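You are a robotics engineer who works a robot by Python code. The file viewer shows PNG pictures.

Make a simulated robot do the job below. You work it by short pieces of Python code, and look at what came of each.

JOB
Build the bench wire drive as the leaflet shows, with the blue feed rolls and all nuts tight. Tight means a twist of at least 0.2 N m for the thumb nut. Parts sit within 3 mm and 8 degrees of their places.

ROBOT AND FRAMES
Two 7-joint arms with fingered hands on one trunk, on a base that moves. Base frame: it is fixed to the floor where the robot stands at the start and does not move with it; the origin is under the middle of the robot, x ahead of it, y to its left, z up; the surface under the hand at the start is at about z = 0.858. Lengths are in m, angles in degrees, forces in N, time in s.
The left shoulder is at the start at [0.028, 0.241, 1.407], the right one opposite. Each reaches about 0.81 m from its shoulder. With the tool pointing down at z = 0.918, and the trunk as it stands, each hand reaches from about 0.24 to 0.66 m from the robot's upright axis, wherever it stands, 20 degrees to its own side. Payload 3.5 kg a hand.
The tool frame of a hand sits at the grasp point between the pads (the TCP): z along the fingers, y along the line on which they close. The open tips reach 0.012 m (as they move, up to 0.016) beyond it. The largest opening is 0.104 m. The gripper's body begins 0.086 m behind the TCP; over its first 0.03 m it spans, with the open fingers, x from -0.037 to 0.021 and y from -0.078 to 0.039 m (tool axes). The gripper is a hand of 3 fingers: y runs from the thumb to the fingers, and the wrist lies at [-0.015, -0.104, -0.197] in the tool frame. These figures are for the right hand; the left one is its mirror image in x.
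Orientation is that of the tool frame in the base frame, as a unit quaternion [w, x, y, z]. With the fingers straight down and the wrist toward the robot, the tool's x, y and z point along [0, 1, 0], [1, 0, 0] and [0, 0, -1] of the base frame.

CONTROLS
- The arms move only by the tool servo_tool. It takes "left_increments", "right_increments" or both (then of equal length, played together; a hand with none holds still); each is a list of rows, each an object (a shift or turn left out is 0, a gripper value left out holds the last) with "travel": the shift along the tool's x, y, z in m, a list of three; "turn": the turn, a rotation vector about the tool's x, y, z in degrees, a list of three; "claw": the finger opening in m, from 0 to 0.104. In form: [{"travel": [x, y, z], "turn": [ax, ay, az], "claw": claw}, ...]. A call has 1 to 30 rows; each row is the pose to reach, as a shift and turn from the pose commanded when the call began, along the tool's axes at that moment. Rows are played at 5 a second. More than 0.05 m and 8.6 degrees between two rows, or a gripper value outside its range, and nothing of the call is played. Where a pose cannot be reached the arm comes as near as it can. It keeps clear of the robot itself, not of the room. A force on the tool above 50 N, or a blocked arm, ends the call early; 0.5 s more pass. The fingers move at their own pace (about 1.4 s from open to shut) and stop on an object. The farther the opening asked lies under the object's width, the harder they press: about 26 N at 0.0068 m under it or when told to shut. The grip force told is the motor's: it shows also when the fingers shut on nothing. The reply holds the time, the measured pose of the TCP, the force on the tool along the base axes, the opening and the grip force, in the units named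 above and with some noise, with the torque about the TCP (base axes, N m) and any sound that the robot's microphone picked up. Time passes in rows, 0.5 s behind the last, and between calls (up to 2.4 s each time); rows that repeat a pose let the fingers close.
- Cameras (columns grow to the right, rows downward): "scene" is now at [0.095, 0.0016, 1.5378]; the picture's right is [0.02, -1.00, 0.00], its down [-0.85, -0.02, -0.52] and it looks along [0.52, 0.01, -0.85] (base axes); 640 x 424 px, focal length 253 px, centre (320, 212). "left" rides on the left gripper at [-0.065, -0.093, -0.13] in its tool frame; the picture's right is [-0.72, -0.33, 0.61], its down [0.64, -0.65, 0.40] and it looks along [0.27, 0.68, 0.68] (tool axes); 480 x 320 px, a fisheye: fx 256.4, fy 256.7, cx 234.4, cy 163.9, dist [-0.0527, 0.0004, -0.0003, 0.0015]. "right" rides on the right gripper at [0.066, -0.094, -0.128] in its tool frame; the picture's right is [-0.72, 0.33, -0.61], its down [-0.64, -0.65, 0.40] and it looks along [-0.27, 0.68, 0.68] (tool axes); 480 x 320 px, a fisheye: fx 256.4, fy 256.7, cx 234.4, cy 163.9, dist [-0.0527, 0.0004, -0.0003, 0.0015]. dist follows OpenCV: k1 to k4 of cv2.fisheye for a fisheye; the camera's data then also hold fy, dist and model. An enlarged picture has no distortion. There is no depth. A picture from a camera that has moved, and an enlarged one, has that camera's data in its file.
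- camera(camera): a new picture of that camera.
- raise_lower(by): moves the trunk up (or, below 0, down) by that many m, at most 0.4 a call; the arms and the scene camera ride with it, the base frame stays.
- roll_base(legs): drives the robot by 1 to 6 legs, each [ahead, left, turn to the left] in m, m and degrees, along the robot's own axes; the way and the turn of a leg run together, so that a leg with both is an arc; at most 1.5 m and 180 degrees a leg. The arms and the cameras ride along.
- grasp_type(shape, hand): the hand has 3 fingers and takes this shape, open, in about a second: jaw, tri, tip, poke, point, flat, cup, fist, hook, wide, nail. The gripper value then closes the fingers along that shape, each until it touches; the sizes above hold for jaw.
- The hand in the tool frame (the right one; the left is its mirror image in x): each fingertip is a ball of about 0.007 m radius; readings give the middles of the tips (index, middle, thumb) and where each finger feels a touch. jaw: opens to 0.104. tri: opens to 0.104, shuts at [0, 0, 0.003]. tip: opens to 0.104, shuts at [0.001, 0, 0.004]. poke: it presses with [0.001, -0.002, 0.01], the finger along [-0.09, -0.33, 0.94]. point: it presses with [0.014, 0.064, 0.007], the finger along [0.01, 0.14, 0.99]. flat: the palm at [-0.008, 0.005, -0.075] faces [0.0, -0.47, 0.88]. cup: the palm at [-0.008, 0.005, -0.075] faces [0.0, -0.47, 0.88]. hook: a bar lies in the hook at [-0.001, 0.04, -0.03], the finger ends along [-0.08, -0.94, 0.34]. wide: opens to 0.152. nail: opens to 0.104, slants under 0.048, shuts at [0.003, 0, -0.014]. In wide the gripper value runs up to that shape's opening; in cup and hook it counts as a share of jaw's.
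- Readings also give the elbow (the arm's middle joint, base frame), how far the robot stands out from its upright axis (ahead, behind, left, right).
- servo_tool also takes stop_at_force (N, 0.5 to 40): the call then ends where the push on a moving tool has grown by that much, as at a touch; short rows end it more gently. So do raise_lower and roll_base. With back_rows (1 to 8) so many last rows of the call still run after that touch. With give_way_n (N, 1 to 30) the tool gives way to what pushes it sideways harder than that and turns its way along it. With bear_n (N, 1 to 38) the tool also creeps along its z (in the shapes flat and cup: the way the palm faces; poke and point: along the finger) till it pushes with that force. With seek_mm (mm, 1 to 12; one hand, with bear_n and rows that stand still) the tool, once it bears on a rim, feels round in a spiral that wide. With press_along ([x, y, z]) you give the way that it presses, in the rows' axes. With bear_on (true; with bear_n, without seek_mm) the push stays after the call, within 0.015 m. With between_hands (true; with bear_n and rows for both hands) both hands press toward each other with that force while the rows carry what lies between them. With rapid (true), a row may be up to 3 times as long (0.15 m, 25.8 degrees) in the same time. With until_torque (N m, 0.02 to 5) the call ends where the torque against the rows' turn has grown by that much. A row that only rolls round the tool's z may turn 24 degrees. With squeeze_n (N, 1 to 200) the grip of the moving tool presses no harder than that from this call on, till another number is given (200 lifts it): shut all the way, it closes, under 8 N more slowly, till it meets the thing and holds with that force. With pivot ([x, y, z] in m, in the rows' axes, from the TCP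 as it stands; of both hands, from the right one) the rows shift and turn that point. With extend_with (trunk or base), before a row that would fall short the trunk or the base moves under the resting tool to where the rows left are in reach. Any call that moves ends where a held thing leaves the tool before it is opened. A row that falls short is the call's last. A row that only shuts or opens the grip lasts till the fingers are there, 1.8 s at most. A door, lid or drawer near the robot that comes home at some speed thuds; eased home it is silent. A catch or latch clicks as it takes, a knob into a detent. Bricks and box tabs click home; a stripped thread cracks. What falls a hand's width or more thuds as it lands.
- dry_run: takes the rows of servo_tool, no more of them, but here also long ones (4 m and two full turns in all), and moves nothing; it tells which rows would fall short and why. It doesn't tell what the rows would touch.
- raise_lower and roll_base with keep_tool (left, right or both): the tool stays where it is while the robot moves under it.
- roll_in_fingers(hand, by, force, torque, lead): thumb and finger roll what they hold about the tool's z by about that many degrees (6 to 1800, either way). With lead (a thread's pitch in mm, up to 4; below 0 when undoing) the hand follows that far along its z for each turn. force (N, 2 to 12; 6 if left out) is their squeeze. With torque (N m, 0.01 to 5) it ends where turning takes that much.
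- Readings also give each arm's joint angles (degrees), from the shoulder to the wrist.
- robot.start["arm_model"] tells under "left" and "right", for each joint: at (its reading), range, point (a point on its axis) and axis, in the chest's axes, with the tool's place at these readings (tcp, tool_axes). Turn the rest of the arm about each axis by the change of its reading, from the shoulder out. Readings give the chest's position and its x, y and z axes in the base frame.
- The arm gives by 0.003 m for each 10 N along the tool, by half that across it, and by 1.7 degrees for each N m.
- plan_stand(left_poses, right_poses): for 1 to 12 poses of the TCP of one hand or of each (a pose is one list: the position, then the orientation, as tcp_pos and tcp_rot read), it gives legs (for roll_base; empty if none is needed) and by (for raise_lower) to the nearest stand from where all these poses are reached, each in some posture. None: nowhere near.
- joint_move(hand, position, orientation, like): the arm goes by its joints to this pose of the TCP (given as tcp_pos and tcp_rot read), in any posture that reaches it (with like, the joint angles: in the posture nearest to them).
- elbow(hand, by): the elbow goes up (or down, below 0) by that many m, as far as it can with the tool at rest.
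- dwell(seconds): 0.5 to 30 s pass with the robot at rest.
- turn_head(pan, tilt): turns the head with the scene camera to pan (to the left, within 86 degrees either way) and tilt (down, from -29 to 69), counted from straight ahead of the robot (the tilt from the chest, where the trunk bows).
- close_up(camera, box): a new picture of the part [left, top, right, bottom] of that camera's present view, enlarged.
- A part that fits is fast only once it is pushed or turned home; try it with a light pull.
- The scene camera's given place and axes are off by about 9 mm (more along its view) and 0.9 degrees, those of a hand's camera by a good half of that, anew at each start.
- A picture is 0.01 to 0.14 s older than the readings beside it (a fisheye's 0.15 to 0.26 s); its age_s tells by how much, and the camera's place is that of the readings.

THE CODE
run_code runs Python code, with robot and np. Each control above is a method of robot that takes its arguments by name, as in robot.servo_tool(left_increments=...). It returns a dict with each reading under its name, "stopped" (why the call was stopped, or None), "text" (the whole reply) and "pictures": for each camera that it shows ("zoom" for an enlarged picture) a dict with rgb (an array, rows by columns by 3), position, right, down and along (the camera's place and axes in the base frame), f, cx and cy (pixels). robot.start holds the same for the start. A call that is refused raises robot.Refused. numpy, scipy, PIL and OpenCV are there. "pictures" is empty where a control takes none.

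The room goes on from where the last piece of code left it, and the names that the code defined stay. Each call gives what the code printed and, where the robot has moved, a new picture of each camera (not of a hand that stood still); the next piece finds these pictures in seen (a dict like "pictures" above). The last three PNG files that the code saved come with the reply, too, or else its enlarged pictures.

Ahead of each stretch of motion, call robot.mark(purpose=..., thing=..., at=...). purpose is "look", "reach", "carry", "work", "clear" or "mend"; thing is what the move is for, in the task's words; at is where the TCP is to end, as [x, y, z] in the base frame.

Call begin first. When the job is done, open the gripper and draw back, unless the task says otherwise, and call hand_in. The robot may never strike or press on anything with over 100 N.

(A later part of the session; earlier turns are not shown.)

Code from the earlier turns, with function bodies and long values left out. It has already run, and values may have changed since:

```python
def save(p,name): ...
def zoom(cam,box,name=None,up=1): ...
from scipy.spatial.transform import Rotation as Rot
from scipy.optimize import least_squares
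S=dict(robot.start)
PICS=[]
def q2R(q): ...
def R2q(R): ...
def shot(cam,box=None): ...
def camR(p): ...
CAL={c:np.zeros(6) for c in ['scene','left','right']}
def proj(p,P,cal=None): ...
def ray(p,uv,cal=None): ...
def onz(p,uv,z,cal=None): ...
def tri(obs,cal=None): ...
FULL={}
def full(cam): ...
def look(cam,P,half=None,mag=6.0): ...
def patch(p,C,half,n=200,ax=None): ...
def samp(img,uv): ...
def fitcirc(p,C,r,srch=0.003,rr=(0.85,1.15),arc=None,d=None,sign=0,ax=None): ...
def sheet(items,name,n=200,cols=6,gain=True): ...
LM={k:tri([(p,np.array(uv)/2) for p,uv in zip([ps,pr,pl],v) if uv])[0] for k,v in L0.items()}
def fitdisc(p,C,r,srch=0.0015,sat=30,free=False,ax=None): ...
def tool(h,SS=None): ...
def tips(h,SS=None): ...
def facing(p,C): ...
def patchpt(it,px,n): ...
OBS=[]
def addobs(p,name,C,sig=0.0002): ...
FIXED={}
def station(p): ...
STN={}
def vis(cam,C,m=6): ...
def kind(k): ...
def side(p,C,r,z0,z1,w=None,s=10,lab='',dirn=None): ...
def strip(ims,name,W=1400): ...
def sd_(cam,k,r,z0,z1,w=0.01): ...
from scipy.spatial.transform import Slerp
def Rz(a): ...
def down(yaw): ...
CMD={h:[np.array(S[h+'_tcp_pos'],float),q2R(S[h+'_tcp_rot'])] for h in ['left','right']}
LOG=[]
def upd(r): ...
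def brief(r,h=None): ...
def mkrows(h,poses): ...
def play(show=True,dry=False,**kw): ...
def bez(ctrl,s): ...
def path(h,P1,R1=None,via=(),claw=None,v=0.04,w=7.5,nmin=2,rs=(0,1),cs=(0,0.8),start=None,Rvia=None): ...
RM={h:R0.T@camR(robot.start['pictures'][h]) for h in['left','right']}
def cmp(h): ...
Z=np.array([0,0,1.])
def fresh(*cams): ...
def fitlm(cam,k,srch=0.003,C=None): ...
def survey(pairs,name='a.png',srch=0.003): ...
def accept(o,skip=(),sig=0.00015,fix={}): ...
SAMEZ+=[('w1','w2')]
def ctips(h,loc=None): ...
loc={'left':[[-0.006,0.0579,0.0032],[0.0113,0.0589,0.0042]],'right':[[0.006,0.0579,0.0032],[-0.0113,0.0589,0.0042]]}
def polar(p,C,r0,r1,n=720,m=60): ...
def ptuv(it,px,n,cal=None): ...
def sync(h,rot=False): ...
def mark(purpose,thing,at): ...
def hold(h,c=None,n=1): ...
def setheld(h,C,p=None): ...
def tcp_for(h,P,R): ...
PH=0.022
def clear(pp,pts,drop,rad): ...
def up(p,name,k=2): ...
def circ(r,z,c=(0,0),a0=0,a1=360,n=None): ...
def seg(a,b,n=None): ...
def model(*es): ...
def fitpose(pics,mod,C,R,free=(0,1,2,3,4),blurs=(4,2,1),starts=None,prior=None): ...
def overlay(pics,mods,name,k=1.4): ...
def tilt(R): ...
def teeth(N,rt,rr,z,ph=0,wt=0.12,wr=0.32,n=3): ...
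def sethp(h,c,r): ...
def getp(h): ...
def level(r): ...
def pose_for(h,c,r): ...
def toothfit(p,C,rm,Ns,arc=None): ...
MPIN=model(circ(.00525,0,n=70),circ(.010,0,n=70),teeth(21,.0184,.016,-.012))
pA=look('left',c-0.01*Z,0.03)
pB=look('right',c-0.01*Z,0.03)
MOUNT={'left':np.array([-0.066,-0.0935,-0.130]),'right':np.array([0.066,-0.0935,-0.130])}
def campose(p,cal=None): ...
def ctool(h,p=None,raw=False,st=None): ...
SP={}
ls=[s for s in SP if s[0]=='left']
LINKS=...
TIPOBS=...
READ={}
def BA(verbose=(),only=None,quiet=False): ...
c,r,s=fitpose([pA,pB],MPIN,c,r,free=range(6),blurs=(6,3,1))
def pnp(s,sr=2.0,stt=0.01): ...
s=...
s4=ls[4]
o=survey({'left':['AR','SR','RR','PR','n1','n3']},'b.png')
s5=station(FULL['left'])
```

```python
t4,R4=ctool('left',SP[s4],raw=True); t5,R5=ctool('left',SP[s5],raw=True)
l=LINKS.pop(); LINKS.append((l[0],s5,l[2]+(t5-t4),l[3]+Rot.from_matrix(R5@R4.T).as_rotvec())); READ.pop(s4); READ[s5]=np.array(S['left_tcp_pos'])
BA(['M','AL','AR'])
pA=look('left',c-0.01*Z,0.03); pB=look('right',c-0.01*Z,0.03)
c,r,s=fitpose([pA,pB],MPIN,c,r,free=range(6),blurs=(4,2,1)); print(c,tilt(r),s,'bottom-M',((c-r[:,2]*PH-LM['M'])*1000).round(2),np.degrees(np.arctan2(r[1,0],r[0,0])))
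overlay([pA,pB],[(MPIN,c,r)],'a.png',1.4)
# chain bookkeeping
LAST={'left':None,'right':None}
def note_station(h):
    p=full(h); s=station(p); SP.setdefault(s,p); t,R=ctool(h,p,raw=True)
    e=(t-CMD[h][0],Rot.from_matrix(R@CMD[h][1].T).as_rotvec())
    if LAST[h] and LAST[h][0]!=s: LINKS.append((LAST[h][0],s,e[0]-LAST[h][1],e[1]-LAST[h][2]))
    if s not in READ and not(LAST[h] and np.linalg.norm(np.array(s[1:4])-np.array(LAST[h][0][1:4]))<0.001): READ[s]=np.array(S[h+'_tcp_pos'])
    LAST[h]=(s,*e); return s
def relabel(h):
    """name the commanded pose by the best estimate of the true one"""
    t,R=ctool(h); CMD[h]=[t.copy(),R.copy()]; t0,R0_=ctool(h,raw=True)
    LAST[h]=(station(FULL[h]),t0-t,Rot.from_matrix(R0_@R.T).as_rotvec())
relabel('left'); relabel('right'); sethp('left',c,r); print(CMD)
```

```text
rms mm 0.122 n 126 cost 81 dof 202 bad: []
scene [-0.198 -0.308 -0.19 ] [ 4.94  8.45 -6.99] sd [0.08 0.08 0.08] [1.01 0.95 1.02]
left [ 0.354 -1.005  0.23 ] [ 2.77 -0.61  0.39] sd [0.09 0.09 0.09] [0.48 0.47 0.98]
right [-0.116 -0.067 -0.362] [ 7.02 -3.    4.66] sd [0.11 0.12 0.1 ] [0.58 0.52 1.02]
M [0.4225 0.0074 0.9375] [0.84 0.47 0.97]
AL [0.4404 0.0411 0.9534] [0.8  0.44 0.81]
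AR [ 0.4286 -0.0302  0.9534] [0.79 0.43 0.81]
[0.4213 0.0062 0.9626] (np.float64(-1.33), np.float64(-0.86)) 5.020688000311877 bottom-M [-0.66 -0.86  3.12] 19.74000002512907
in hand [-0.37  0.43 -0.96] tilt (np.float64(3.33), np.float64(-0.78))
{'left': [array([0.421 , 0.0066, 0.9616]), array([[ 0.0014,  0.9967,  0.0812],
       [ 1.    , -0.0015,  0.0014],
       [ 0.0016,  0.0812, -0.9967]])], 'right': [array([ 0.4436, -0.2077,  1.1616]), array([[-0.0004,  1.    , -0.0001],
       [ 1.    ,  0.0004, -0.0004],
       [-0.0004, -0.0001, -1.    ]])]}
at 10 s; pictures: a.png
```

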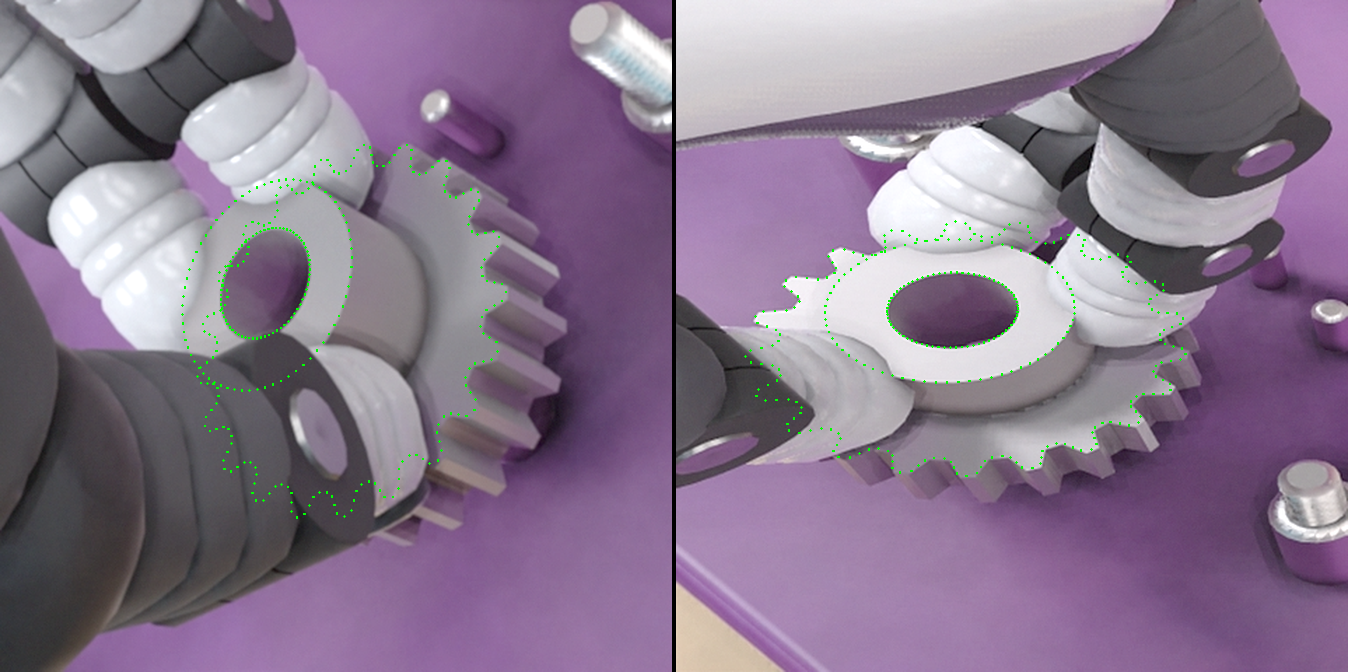

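```python
_play=play
def play(show=True,dry=False,**kw):
    hs=[h for h in['left','right'] if h in kw]
    r=_play(show=show,dry=dry,**kw)
    if not dry:
        for h in hs:
            if r['stopped'] or any(k in kw for k in['bear_n','give_way_n']): LAST[h]=None
    return r
def path(h,P1,R1=None,via=(),claw=None,v=0.04,w=7.5,nmin=3,rs=(0,1),cs=0,start=None,Rvia=None,tail=True):
    P0,Rs=start or CMD[h]; R1=Rs if R1 is None else R1; ctrl=[P0,*via,P1]
    ss=np.linspace(0,1,400); pts=np.array([bez(ctrl,s) for s in ss]); L=np.r_[0,np.cumsum(np.linalg.norm(np.diff(pts,axis=0),axis=1))]
    Rl=[Rs]+list(Rvia or [])+[R1]; an=[np.degrees(Rot.from_matrix(a.T@b).magnitude()) for a,b in zip(Rl[:-1],Rl[1:])]; ang=sum(an)
    kt=np.r_[0,np.cumsum(np.array(an)+1e-6)]; sl=Slerp(kt/kt[-1],Rot.from_matrix(np.array(Rl)))
    uu=np.linspace(0,1,501); vel=np.minimum(np.clip(uu/0.2,0,1),np.clip((1-uu)/0.4,0,1)**(2 if tail else 1)); cum=np.cumsum(vel); cum=(cum-cum[0])/(cum[-1]-cum[0]); pk=1/vel.mean()
    vel2=np.minimum(np.clip(uu/0.15,0,1),np.clip((1-uu)/0.15,0,1)); cum2=np.cumsum(vel2); cum2=(cum2-cum2[0])/(cum2[-1]-cum2[0]); pk2=1/vel2.mean()
    if tail and rs[1]>0.88: rs=(rs[0],0.88)
    n=max(nmin,int(np.ceil(L[-1]/v*pk)),int(np.ceil(ang/w*pk2/(rs[1]-rs[0]))))
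    out=[]
    for i in range(1,n+1):
        u=i/n; f=np.interp(u,uu,cum); P=np.array([np.interp(f*L[-1],L,pts[:,k]) for k in range(3)]) if L[-1]>1e-9 else np.array(P1,float)
        R=sl(float(np.interp((u-rs[0])/(rs[1]-rs[0]),uu,cum2))).as_matrix()
        out.append((P,R,claw if (claw is not None and u>cs) else None))
    return out
def line(P0,R,d,L,step,c=None):
    n=max(1,int(np.ceil(L/step))); return [(P0+np.asarray(d)*L*(i+1)/n,R,c) for i in range(n)]
ZP=LM['M'][2]-0.0185
P1,R1=pose_for('left',LM['M']+(PH+0.0015)*Z,level(r))
mark('work','pinion',P1-0.02*Z)
play(left=[(P1,R1,None)]+line(P1,R1,-Z,0.023,0.003),stop_at_force=6)
fresh('left','right'); c,r=getp('left'); print('pinion top',c,'bottom above plate',(c[2]-PH-ZP)*1000)
pA=look('left',c-0.01*Z,0.03); pB=look('right',c-0.01*Z,0.03)
overlay([pA,pB],[(MPIN,c,r)],'a.png',1.4)
```

```text
clock: 12.0
   left_tcp_pos: [0.4224, 0.0071, 0.9421]
   left_tcp_rot: [0.024, 0.707, 0.706, 0.016]
   left_force: [-1.9, -0.1, 0.0]
   left_wrist_torque: [-0.01, 0.07, -0.02]
   left_opening: 0.0114
   left_finger_force: 14.5
   left_shape: jaw
   left_fingertips: [[-0.0067, 0.0131, 0.0037], [0.0107, 0.0104, 0.0033], [0.0008, -0.0127, 0.0028]]
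   left_touch: [[-0.0038, 0.0109, 0.0068], [0.0068, 0.008, 0.0025], [0.0034, -0.0114, 0.0065]]
   left_joint angles: [18.6, 5.2, -53.2, 91.1, -15.5, -73.1, 56.8]
   left joints allow a turn about the tool's z of: [150.0, -20.0]
   stopped in row 9 (left hand): the force on the tool changed by as much as was asked; the commanded pose now lies on the row's line, as far along as the tool got
pinion top [0.4223 0.0066 0.942 ] bottom above plate 0.9496040458014665
at 12 s; pictures: scene, left, a.png
```

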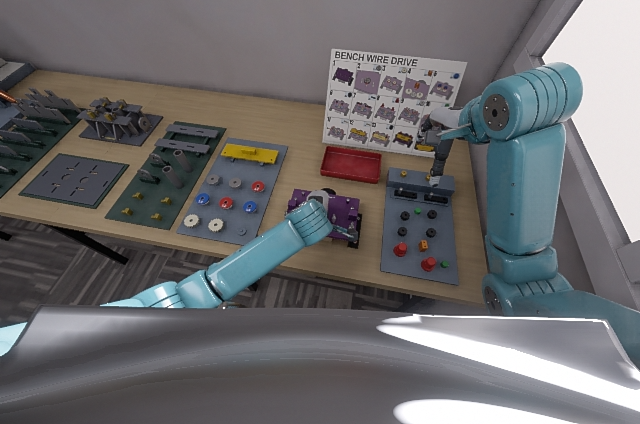

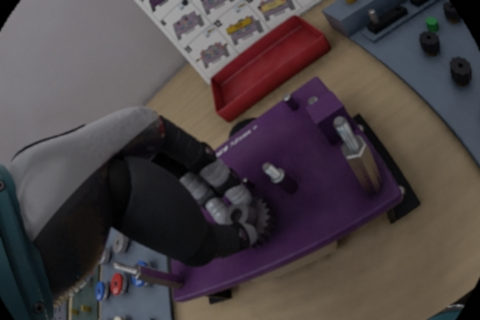

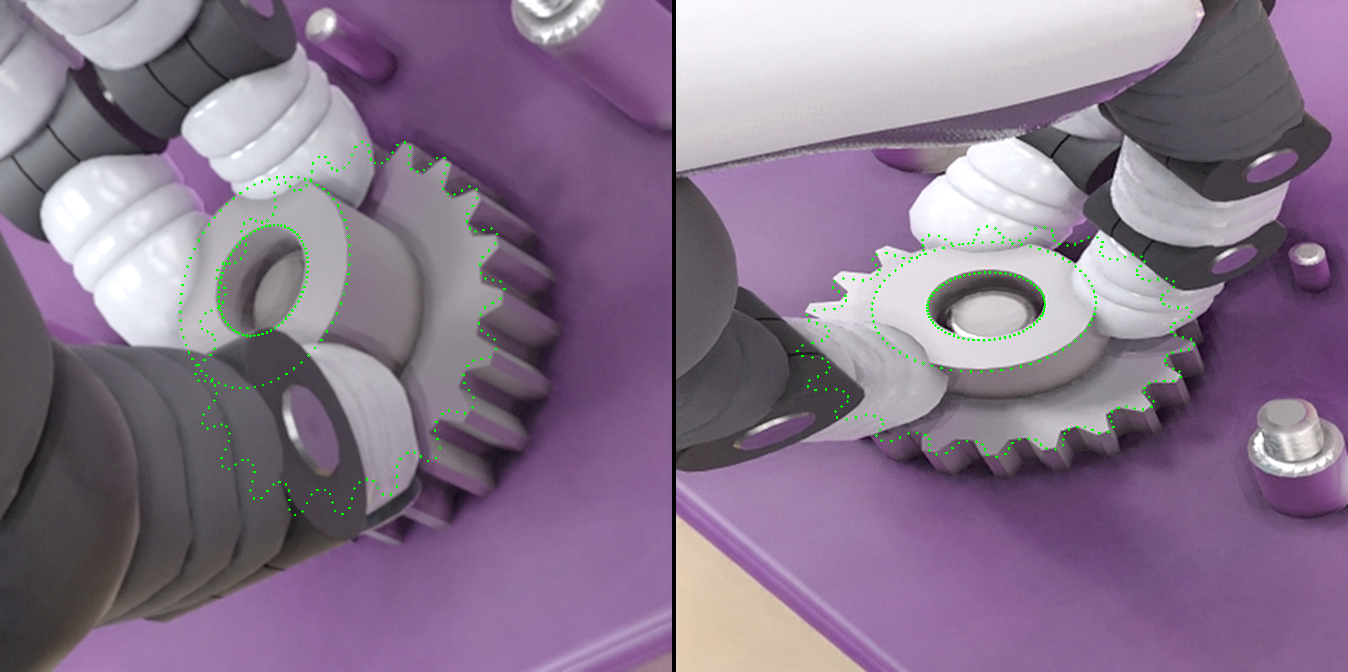

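```python
def press(h,F,n=4,d=None,**kw):
    d=-Z if d is None else np.asarray(d)
    return play(**{h:hold(h,None,n)},bear_n=F,press_along=[float(x) for x in CMD[h][1].T@d],**kw)
press('left',10,5)
fresh('left','right'); c,r=getp('left')
o=survey({'left':['AR','SR','PR']},'b.png'); note_station('left'); accept(o); BA(only=[station(FULL['left'])])
pA=look('left',c-0.01*Z,0.03); pB=look('right',c-0.01*Z,0.03)
c,r,s=fitpose([pA,pB],MPIN,c,r,free=range(6),blurs=(6,3,1)); print(c,tilt(r),s,'top-M',((c-LM['M'])*1000).round(2),np.degrees(np.arctan2(r[1,0],r[0,0])))
overlay([pA,pB],[(MPIN,c,r)],'a.png',1.4)
```

```text
clock: 13.1
   left_tcp_pos: [0.4227, 0.007, 0.9419]
   left_tcp_rot: [0.027, 0.707, 0.706, 0.016]
   left_force: [-5.1, 1.4, 8.4]
   left_mean force: [-4.67, 1.16, 7.57]
   left_wrist_torque: [-0.03, 0.05, -0.03]
   left_opening: 0.0114
   left_finger_force: 15.1
   left_shape: jaw
   left_fingertips: [[-0.0067, 0.0131, 0.0037], [0.0113, 0.011, 0.0023], [0.0023, -0.0142, 0.0035]]
   left_touch: [[-0.0045, 0.0115, 0.0076], [0.0074, 0.0067, 0.0017], [0.0042, -0.0116, 0.0066]]
   left_joint angles: [18.6, 5.2, -53.2, 90.9, -15.6, -72.7, 56.9]
   left joints allow a turn about the tool's z of: [150.0, -20.0]
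rms mm 0.122 n 129 cost 85 dof 211 bad: []
[0.4233 0.0084 0.9408] (np.float64(0.07), np.float64(-0.64)) 4.129293999994344 top-M [0.78 1.01 3.29] 17.57305079600717
at 13 s; pictures: scene, b.png, a.png
```

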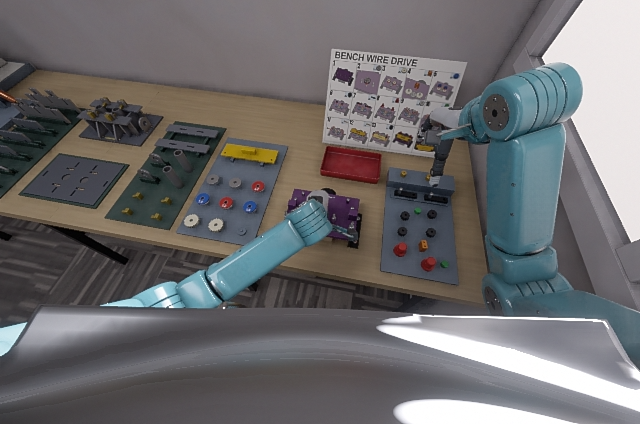

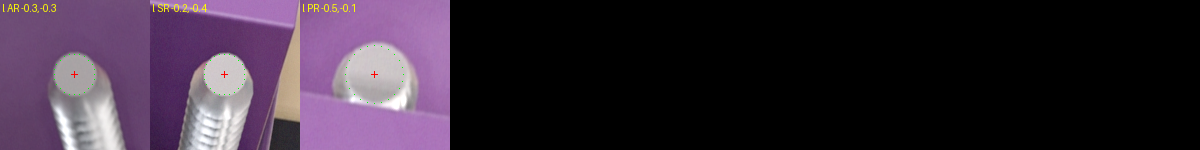

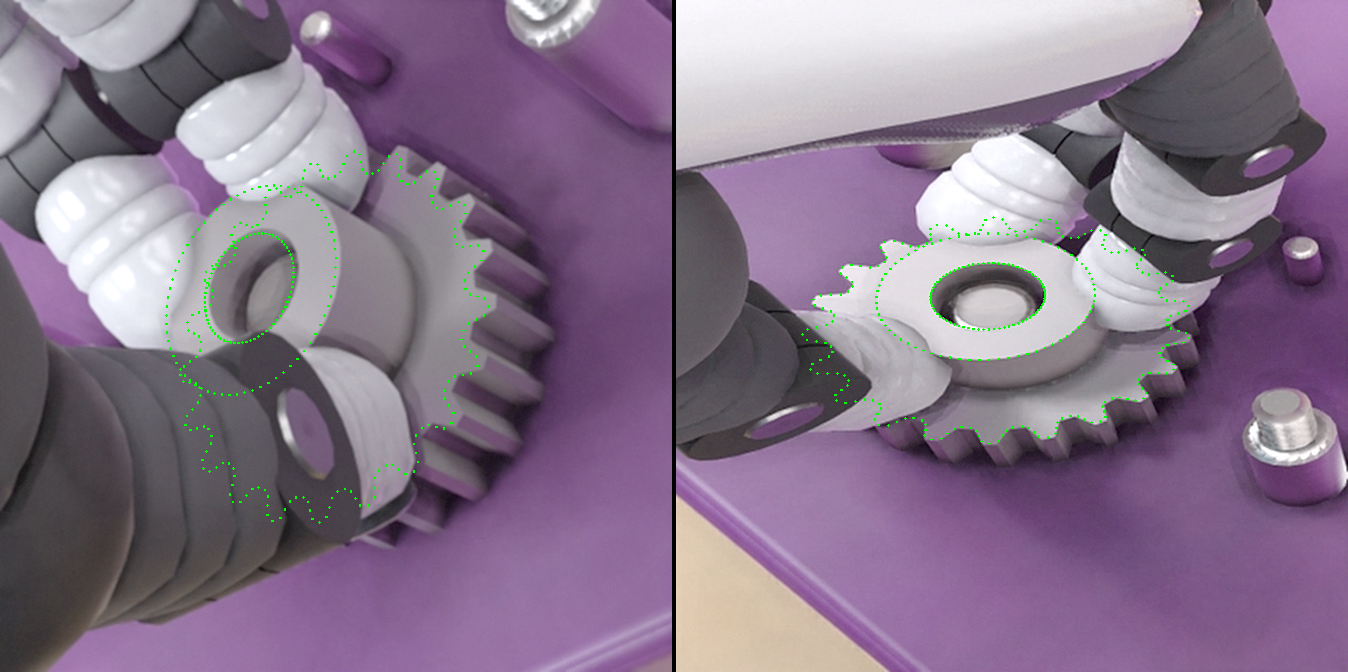

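```python
z0=S['left_tcp_pos'][2]
play(left=line(CMD['left'][0],CMD['left'][1],Z,0.002,0.001)+[(CMD['left'][0]+0.002*Z,CMD['left'][1],None)]*2)
fresh('left','right')
pB=look('right',c-0.01*Z,0.03); pA=look('left',c-0.01*Z,0.03)
c2,r2,s=fitpose([pB],MPIN,c,r,free=[2,5],blurs=(6,3,1)); print(c2-c)
overlay([pA,pB],[(MPIN,c,r)],'a.png',1.4)
```

```text
clock: 14.0
   left_tcp_pos: [0.4225, 0.0071, 0.9419]
   left_tcp_rot: [0.027, 0.707, 0.706, 0.016]
   left_force: [-1.9, 0.2, 5.8]
   left_mean force: [-2.79, -0.3, 5.61]
   left_wrist_torque: [-0.03, 0.02, 0.02]
   left_opening: 0.0114
   left_finger_force: 14.6
   left_shape: jaw
   left_fingertips: [[-0.0067, 0.0131, 0.0037], [0.0113, 0.011, 0.0023], [0.0023, -0.0142, 0.0035]]
   left_touch: [[-0.0048, 0.0106, 0.0075], [0.0071, 0.0071, 0.0021], [0.0036, -0.0103, 0.006]]
   left_joint angles: [18.5, 5.3, -53.2, 91.1, -15.7, -72.7, 56.9]
   left joints allow a turn about the tool's z of: [150.0, -20.0]
[0.     0.     0.0003]
at 14 s; pictures: scene, a.png
```

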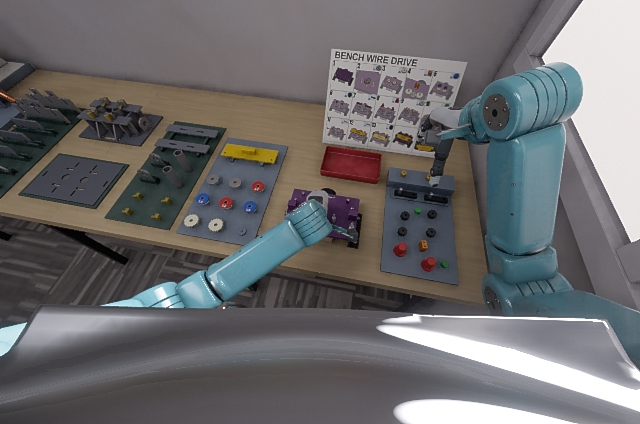

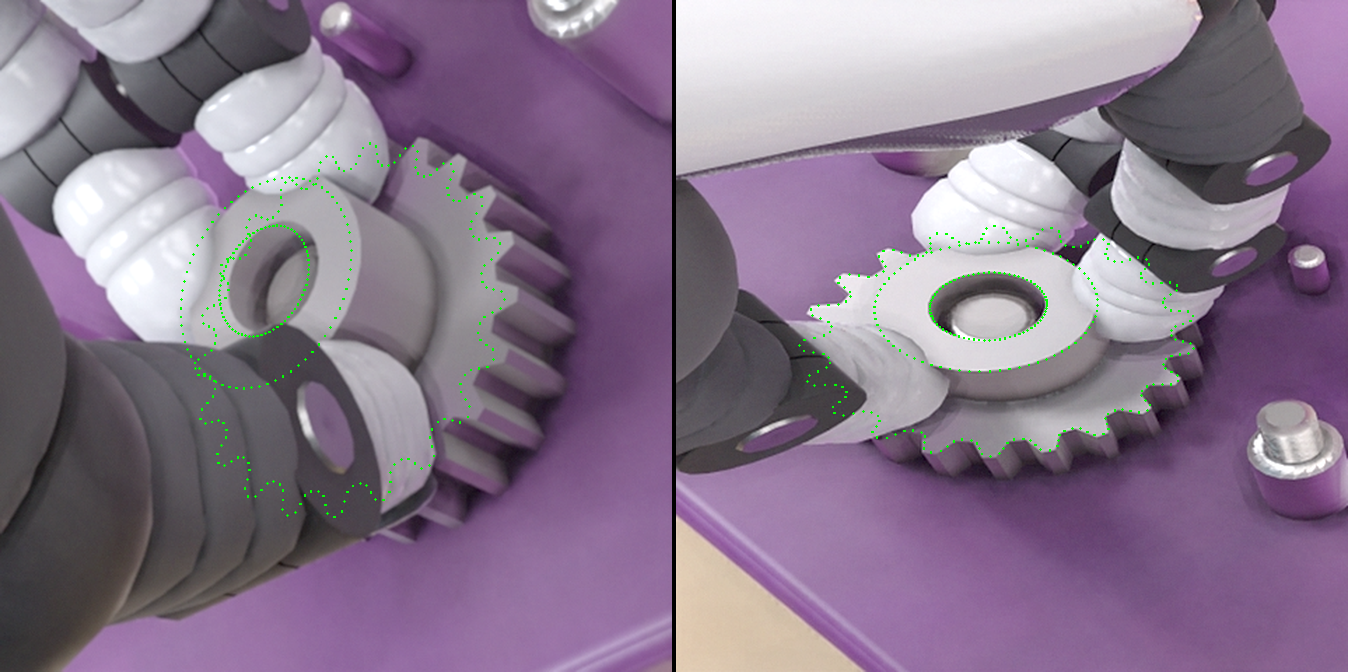

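```python
play(left=line(CMD['left'][0],CMD['left'][1],Z,0.003,0.001)+[(CMD['left'][0]+0.003*Z,CMD['left'][1],None)]*2)
fresh('left','right')
pB=look('right',c-0.01*Z,0.03); pA=look('left',c-0.01*Z,0.03)
c2,r2,s=fitpose([pB],MPIN,c,r,free=[2,5],blurs=(6,3,1),starts=[[0,0],[2,0]]); print(c2-c)
overlay([pA,pB],[(MPIN,c,r)],'a.png',1.4)
```

```text
clock: 15.1
   left_tcp_pos: [0.4224, 0.0074, 0.942]
   left_tcp_rot: [0.025, 0.707, 0.707, 0.016]
   left_force: [-3.3, 0.6, 0.2]
   left_mean force: [-3.42, 0.03, 0.24]
   left_wrist_torque: [0.0, 0.03, 0.0]
   left_opening: 0.0117
   left_finger_force: 15.0
   left_shape: jaw
   left_fingertips: [[-0.0067, 0.0131, 0.0037], [0.0113, 0.011, 0.0023], [0.0008, -0.0141, 0.0016]]
   left_touch: [[-0.0055, 0.0114, 0.0061], [0.0062, 0.007, 0.0017], [0.0035, -0.0116, 0.006]]
   left_joint angles: [18.5, 5.2, -53.1, 91.1, -15.6, -73.0, 56.7]
   left joints allow a turn about the tool's z of: [150.0, -20.0]
[ 0.      0.     -0.0019]
at 15 s; pictures: scene, a.png
```

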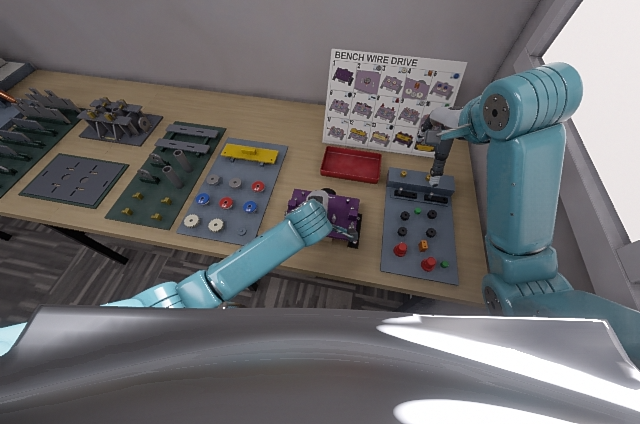

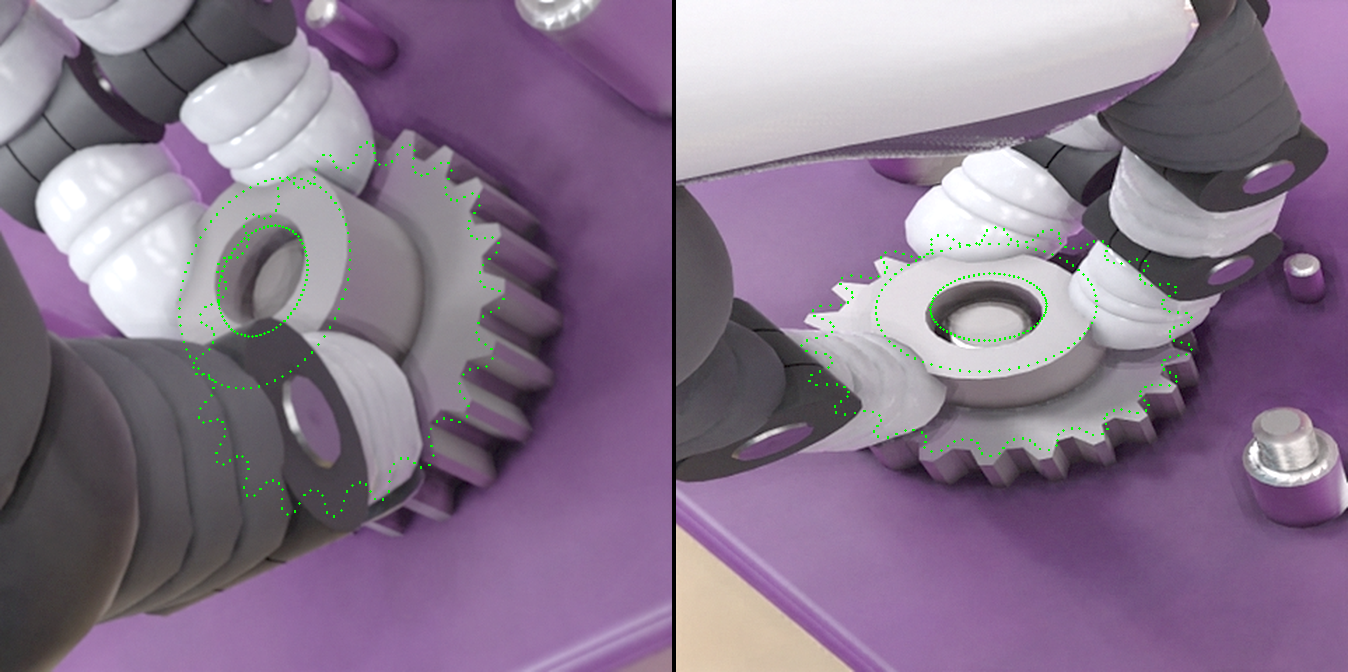

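```python
_full=full
def full(cam):
    old=FULL.get(cam); p=_full(cam); s=station(p)
    if old is not None and s not in STN and station(old) in STN and np.linalg.norm(np.array(p['position'])-np.array(old['position']))<0.0015: STN[s]=STN[station(old)].copy()
    SP.setdefault(s,p); return p
play(left=line(CMD['left'][0],CMD['left'][1],Z,0.0025,0.00125)+[(CMD['left'][0]+0.0025*Z,CMD['left'][1],None)]*2)
fresh('left','right')
pB=look('right',c-0.01*Z,0.03); pA=look('left',c-0.01*Z,0.03)
overlay([pA,pB],[(MPIN,c,r)],'a.png',1.4)
```

```text
clock: 16.0
   left_tcp_pos: [0.4213, 0.0073, 0.9414]
   left_tcp_rot: [0.024, 0.707, 0.707, 0.015]
   left_force: [-2.8, -0.4, -1.6]
   left_mean force: [-2.65, -0.16, -1.69]
   left_wrist_torque: [0.01, 0.01, -0.03]
   left_opening: 0.0118
   left_finger_force: 14.0
   left_shape: jaw
   left_fingertips: [[-0.0067, 0.0131, 0.0037], [0.0113, 0.011, 0.0023], [0.0011, -0.0127, 0.0023]]
   left_touch: [[-0.0054, 0.0117, 0.0044], [0.007, 0.007, 0.002], [0.0029, -0.0118, 0.0063]]
   left_joint angles: [18.6, 5.2, -53.1, 91.3, -15.5, -73.3, 56.6]
   left joints allow a turn about the tool's z of: [150.0, -20.0]
at 16 s; pictures: scene, a.png
```

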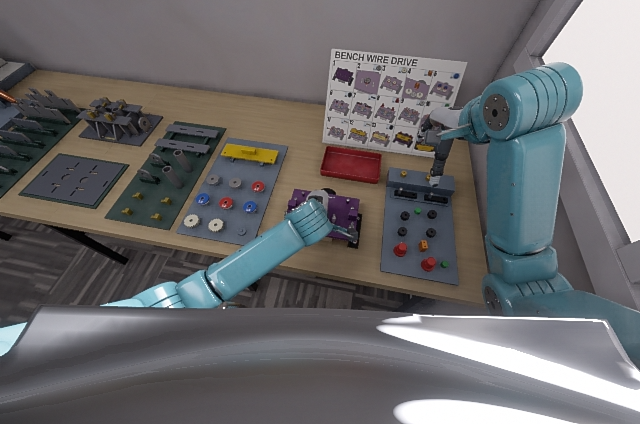

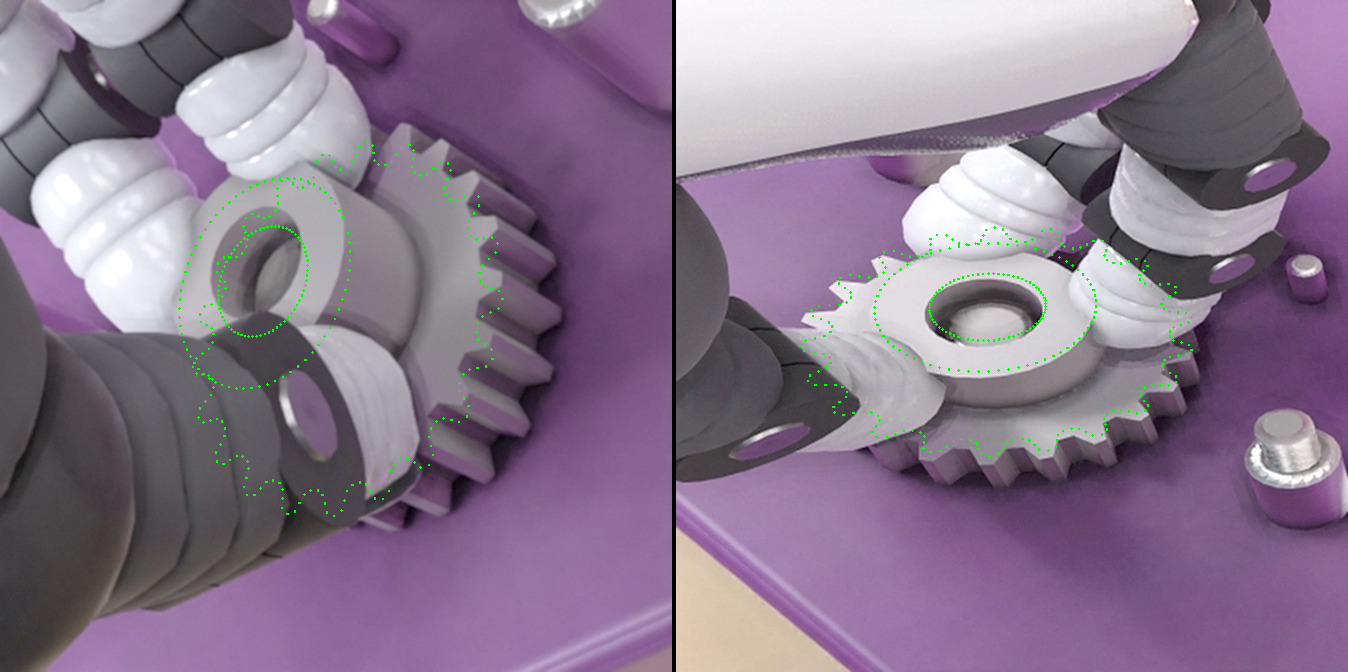

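```python
play(left=line(CMD['left'][0],CMD['left'][1],-Z,0.024,0.003),stop_at_force=22)
fresh('left','right')
pB=look('right',c-0.01*Z,0.03); pA=look('left',c-0.01*Z,0.03)
overlay([pA,pB],[(MPIN,c,r)],'a.png',1.4)
```

```text
clock: 17.7
   left_tcp_pos: [0.4231, 0.0056, 0.9405]
   left_tcp_rot: [0.028, 0.706, 0.707, 0.016]
   left_force: [-2.7, -0.5, 3.7]
   left_wrist_torque: [0.03, 0.12, 0.05]
   left_opening: 0.0118
   left_finger_force: 14.8
   left_shape: jaw
   left_fingertips: [[-0.0059, 0.0125, 0.0042], [0.0107, 0.0095, 0.0024], [0.0016, -0.0153, 0.0033]]
   left_touch: [[-0.003, 0.0087, 0.0041], [0.0071, 0.0074, 0.0018], [0.0037, -0.0122, 0.0076]]
   left_joint angles: [18.4, 4.9, -52.8, 90.7, -15.9, -72.5, 56.7]
   left joints allow a turn about the tool's z of: [150.0, -20.0]
   stopped in row 6 (left hand): the force on the tool changed by as much as was asked; the commanded pose now lies on the row's line, as far along as the tool got
at 18 s; pictures: scene, a.png
```

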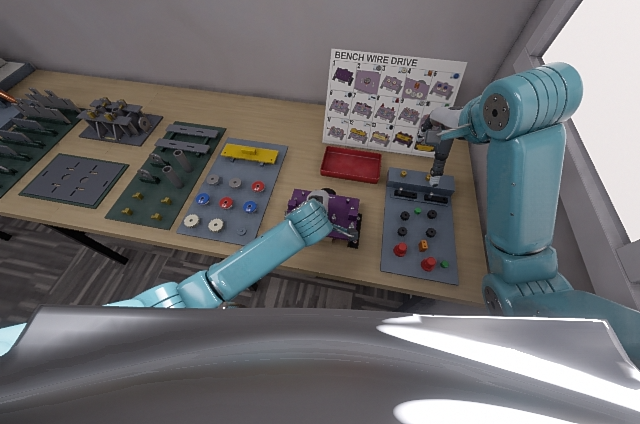

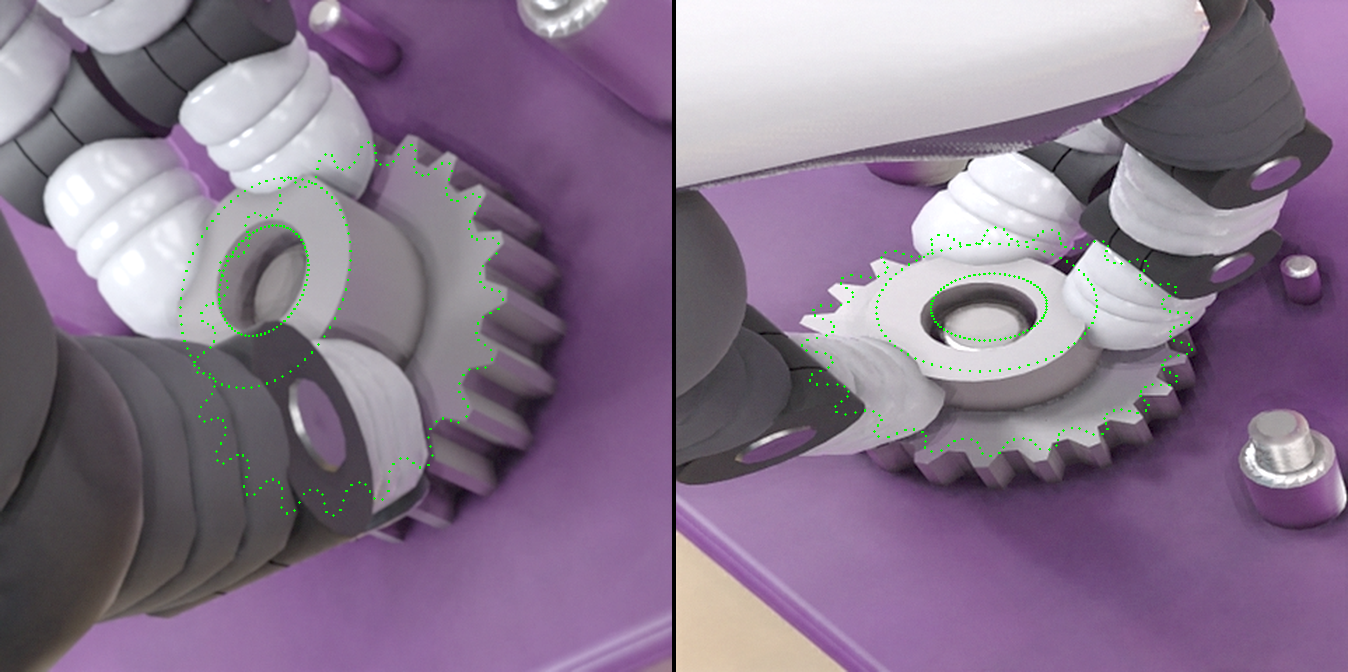

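```python
def pull(h,L,d=None,show=True):
    d=Z if d is None else np.asarray(d); P,R=CMD[h]
    return play(**{h:line(P,R,d,L,0.002)+[(P+d*L,R,None)]*2},show=show)
pull('left',0.007)
fresh('left','right')
pB=look('right',c-0.01*Z,0.03); pA=look('left',c-0.01*Z,0.03)
overlay([pA,pB],[(MPIN,c,r)],'a.png',1.4)
```

```text
clock: 19.0
   left_tcp_pos: [0.422, 0.0071, 0.9452]
   left_tcp_rot: [0.028, 0.706, 0.707, 0.016]
   left_force: [-2.7, -0.6, -2.0]
   left_mean force: [-2.3, -0.85, -1.64]
   left_wrist_torque: [0.01, 0.05, 0.0]
   left_opening: 0.0118
   left_finger_force: 14.9
   left_shape: jaw
   left_fingertips: [[-0.0059, 0.0125, 0.0042], [0.0107, 0.0095, 0.0024], [0.0016, -0.0153, 0.0033]]
   left_touch: [[-0.0027, 0.009, 0.0034], [0.007, 0.0071, 0.0018], [0.0033, -0.0104, 0.0049]]
   left_joint angles: [18.4, 5.0, -52.7, 91.7, -15.7, -73.4, 56.3]
   left joints allow a turn about the tool's z of: [150.0, -20.0]
at 19 s; pictures: scene, left, a.png
```

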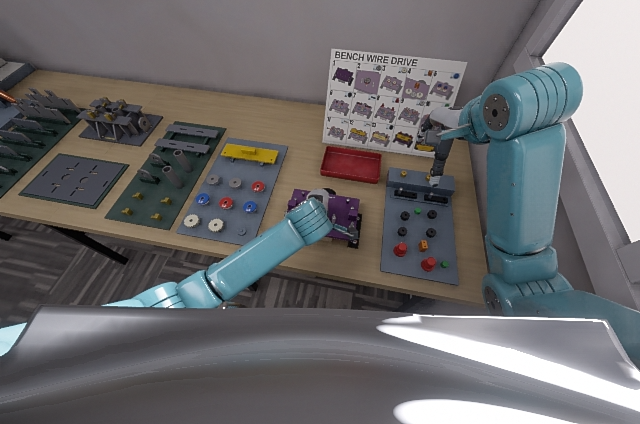

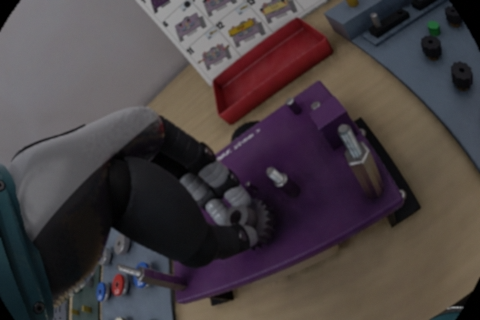

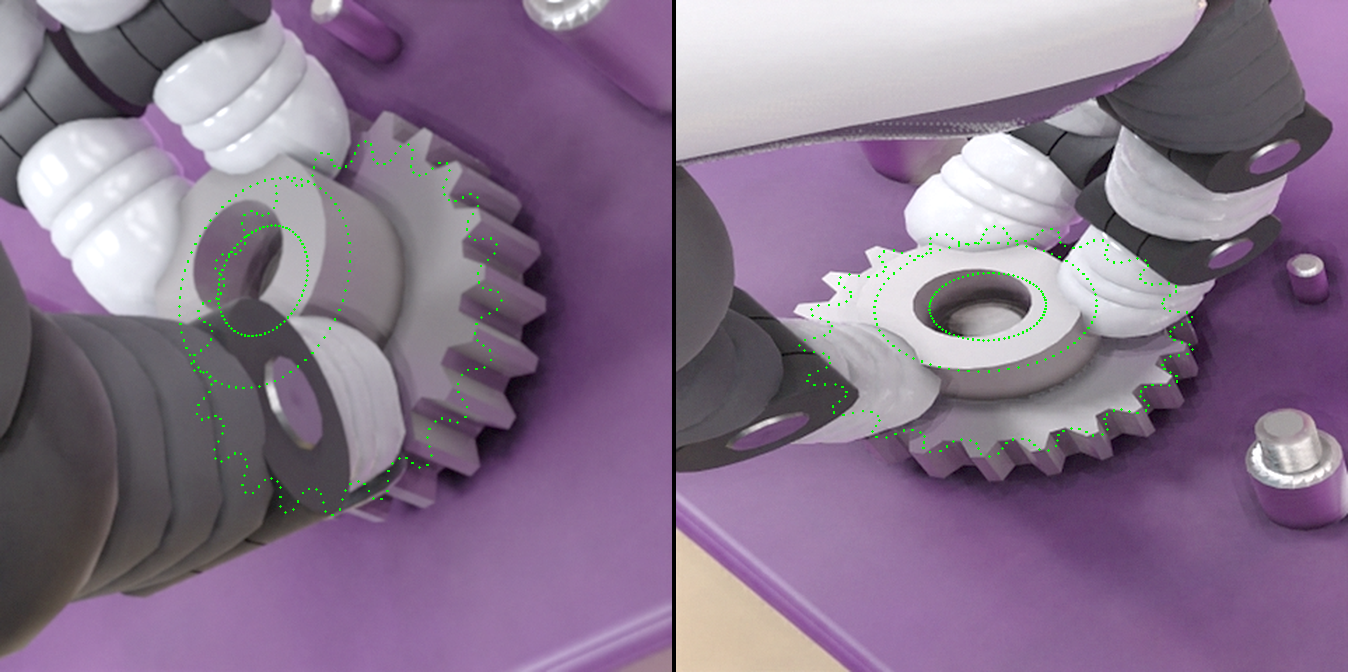

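```python
play(left=line(CMD['left'][0],CMD['left'][1],-Z,0.009,0.003),stop_at_force=5,show=False); print(S['left_tcp_pos'],S['left_force'],S['stopped'])
mark('clear','pinion',CMD['left'][0]+0.06*Z)
play(left=hold('left',0.028),show=False); print(S['left_tcp_pos'],S['left_force'],S['left_opening'])
CMD['left']=list(tool('left'))
def goto(h,P1,R1,top,claw=None,cs=0.25,rs=(0.15,0.85),show=False,dry=False,up0=None,up1=None,Rvia=None,v=0.04,w=7.5,ret=False):
    P0=CMD[h][0]; P1=np.asarray(P1,float)
    a=np.r_[P0[:2],top if up0 is None else up0]; b=np.r_[P1[:2],top if up1 is None else up1]
    pp=path(h,P1,R1,via=[(P0+a)/2,a,a,b,b,(P1+b)/2],claw=claw,cs=cs,rs=rs,Rvia=Rvia,v=v,w=w)
    if ret: return pp
    return run(h,pp,show=show,dry=dry)
def run(h,pp,show=False,dry=False):
    if dry: print(len(pp)); return play(**{h:pp[::(len(pp)+29)//30][:29]+[pp[-1]]},dry=True)
    for i in range(0,len(pp),30):
        r=play(**{h:pp[i:i+30]},show=show)
        if r['stopped']: print('STOPPED',r['stopped']); break
    ex=[l for l in r['text'].split('\n') if not any(l.startswith(s) for s in['left_','right_','clock','chest','trunk t','stands','robot x','head pan','left joints','right joints'])]
    print(h,len(pp),'rows t',S['clock'],S[h+'_tcp_pos'],'F',S[h+'_force'],'open',S[h+'_opening'],S[h+'_finger_force'],ex)
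    return r
tg=LM['g1']+np.array([0,-0.0013,0.04])
pp=goto('left',tg,down(0),1.05,claw=0.056,ret=True); clear(pp,['SL','AL'],0.012,0.035)
mark('reach','gear',LM['g1'])
run('left',pp)
fresh(); note_station('left')
o=survey({'left':['g1','b1','r2','r1','w1','SL'],'right':['AR','SR','AL','RR','RL'],'scene':['AL','AR','SL','SR']},'b.png')
```

```text
[0.424, 0.0064, 0.942] [-2.6, -0.4, -0.1] stopped in row 3 (left hand): the force on the tool changed by as much as was asked; the commanded pose now lies on the row's line, as far along as the tool got
[0.4242, 0.0073, 0.9422] [-0.3, -0.4, -0.1] 0.0278
clear SL 35.0
clear AL 23.9
left 19 rows t 25.6 [0.4326, 0.3165, 0.914] F [0.4, 0.2, -0.3] open 0.0532 0.1 []
at 26 s; pictures: scene, left, b.png
```

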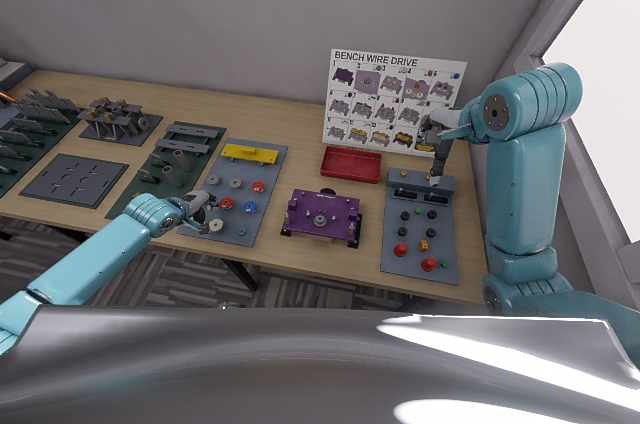

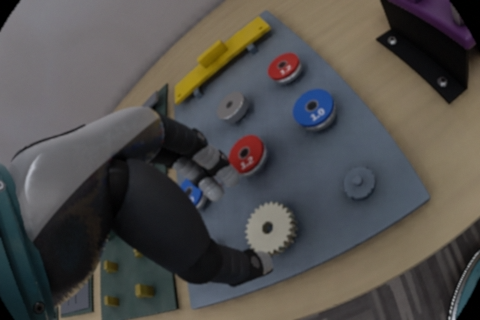

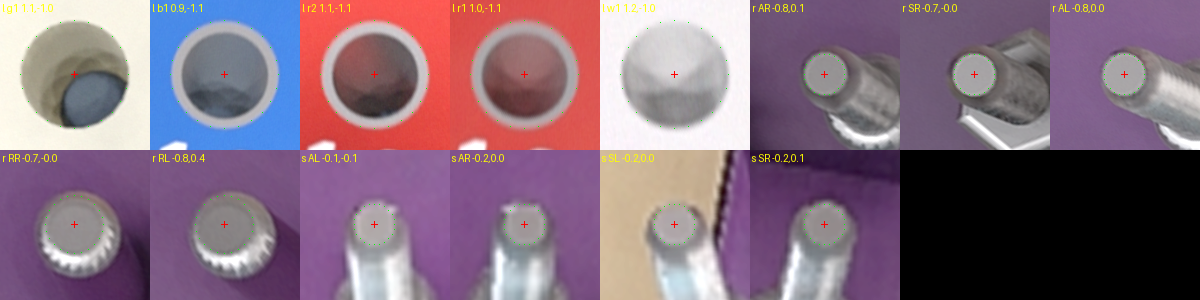

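```python
note_station('right'); accept(o); BA(['g1','g2','AL','AR','M','b1'])
relabel('left'); relabel('right'); print(CMD['left'][0])
Cm=np.r_[LM['M'][:2],LM['M'][2]+0.0035]
pB=look('right',Cm-0.01*Z,0.03); pC=look('scene',Cm-0.01*Z)
c,r,s=fitpose([pB,pC],MPIN,Cm,Rz(0),free=[0,1,2,5],blurs=(4,2,1),starts=[[0,0,0,a] for a in(0,4,8,12)]); php=np.degrees(np.arctan2(r[1,0],r[0,0])); print('pinion',(c-LM['M'])*1000,php)
MG=model(circ(.00525,0,n=70),teeth(25,.0217,.0193,0))
pA=look('left',LM['g1'],0.03)
cg,rg,s=fitpose([pA],MG,LM['g1'],Rz(6.1),free=[0,1,5],blurs=(2,1)); print('gear',(cg-LM['g1'])*1000,np.degrees(np.arctan2(rg[1,0],rg[0,0])))
overlay([pB,pC],[(MPIN,c,r)],'a.png',1.4); overlay([pA],[(MG,cg,rg)],'b.png',1.6)
def meshphase(ax,php,cp):
    th=np.degrees(np.arctan2(*(LM[ax]-cp)[[1,0]])); a=(th-php)/(360/21)
    return (th+180-(0.5-a)*14.4)%14.4
print(meshphase('AL',php,LM['M']),meshphase('AR',php,LM['M']))
strip([side(look('left',LM['g1'],0.035),LM['g1'],.0217,.855,.885,0.012,10,'g1')],'c.png')
```

```text
rms mm 0.120 n 143 cost 108 dof 248 bad: []
scene [-0.166 -0.244 -0.127] [ 4.35  8.6  -6.5 ] sd [0.08 0.07 0.07] [0.94 0.93 0.97]
left [ 0.432 -0.972  0.261] [ 2.6  -0.33  0.54] sd [0.08 0.09 0.08] [0.46 0.45 0.94]
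right [-0.172  0.01  -0.324] [ 6.73 -3.19  4.6 ] sd [0.1  0.1  0.08] [0.54 0.5  0.98]
g1 [0.4312 0.3182 0.8761] [0.9  0.61 0.99]
g2 [0.4444 0.3955 0.8761] [0.94 0.74 0.99]
AL [0.4406 0.0409 0.9536] [0.76 0.41 0.77]
AR [ 0.4286 -0.0304  0.9536] [0.76 0.4  0.77]
M [0.4226 0.0072 0.9378] [0.8  0.44 0.94]
b1 [0.4978 0.228  0.8774] [0.86 0.48 0.83]
[0.4307 0.3189 0.9139]
pinion [0.3935 0.2071 3.6866] -0.07673569233161603
gear [ 0.0902 -0.0176  0.    ] 6.0972209755209015
13.20097476636177 9.562198383657778
at 26 s; pictures: a.png, b.png, c.png
```

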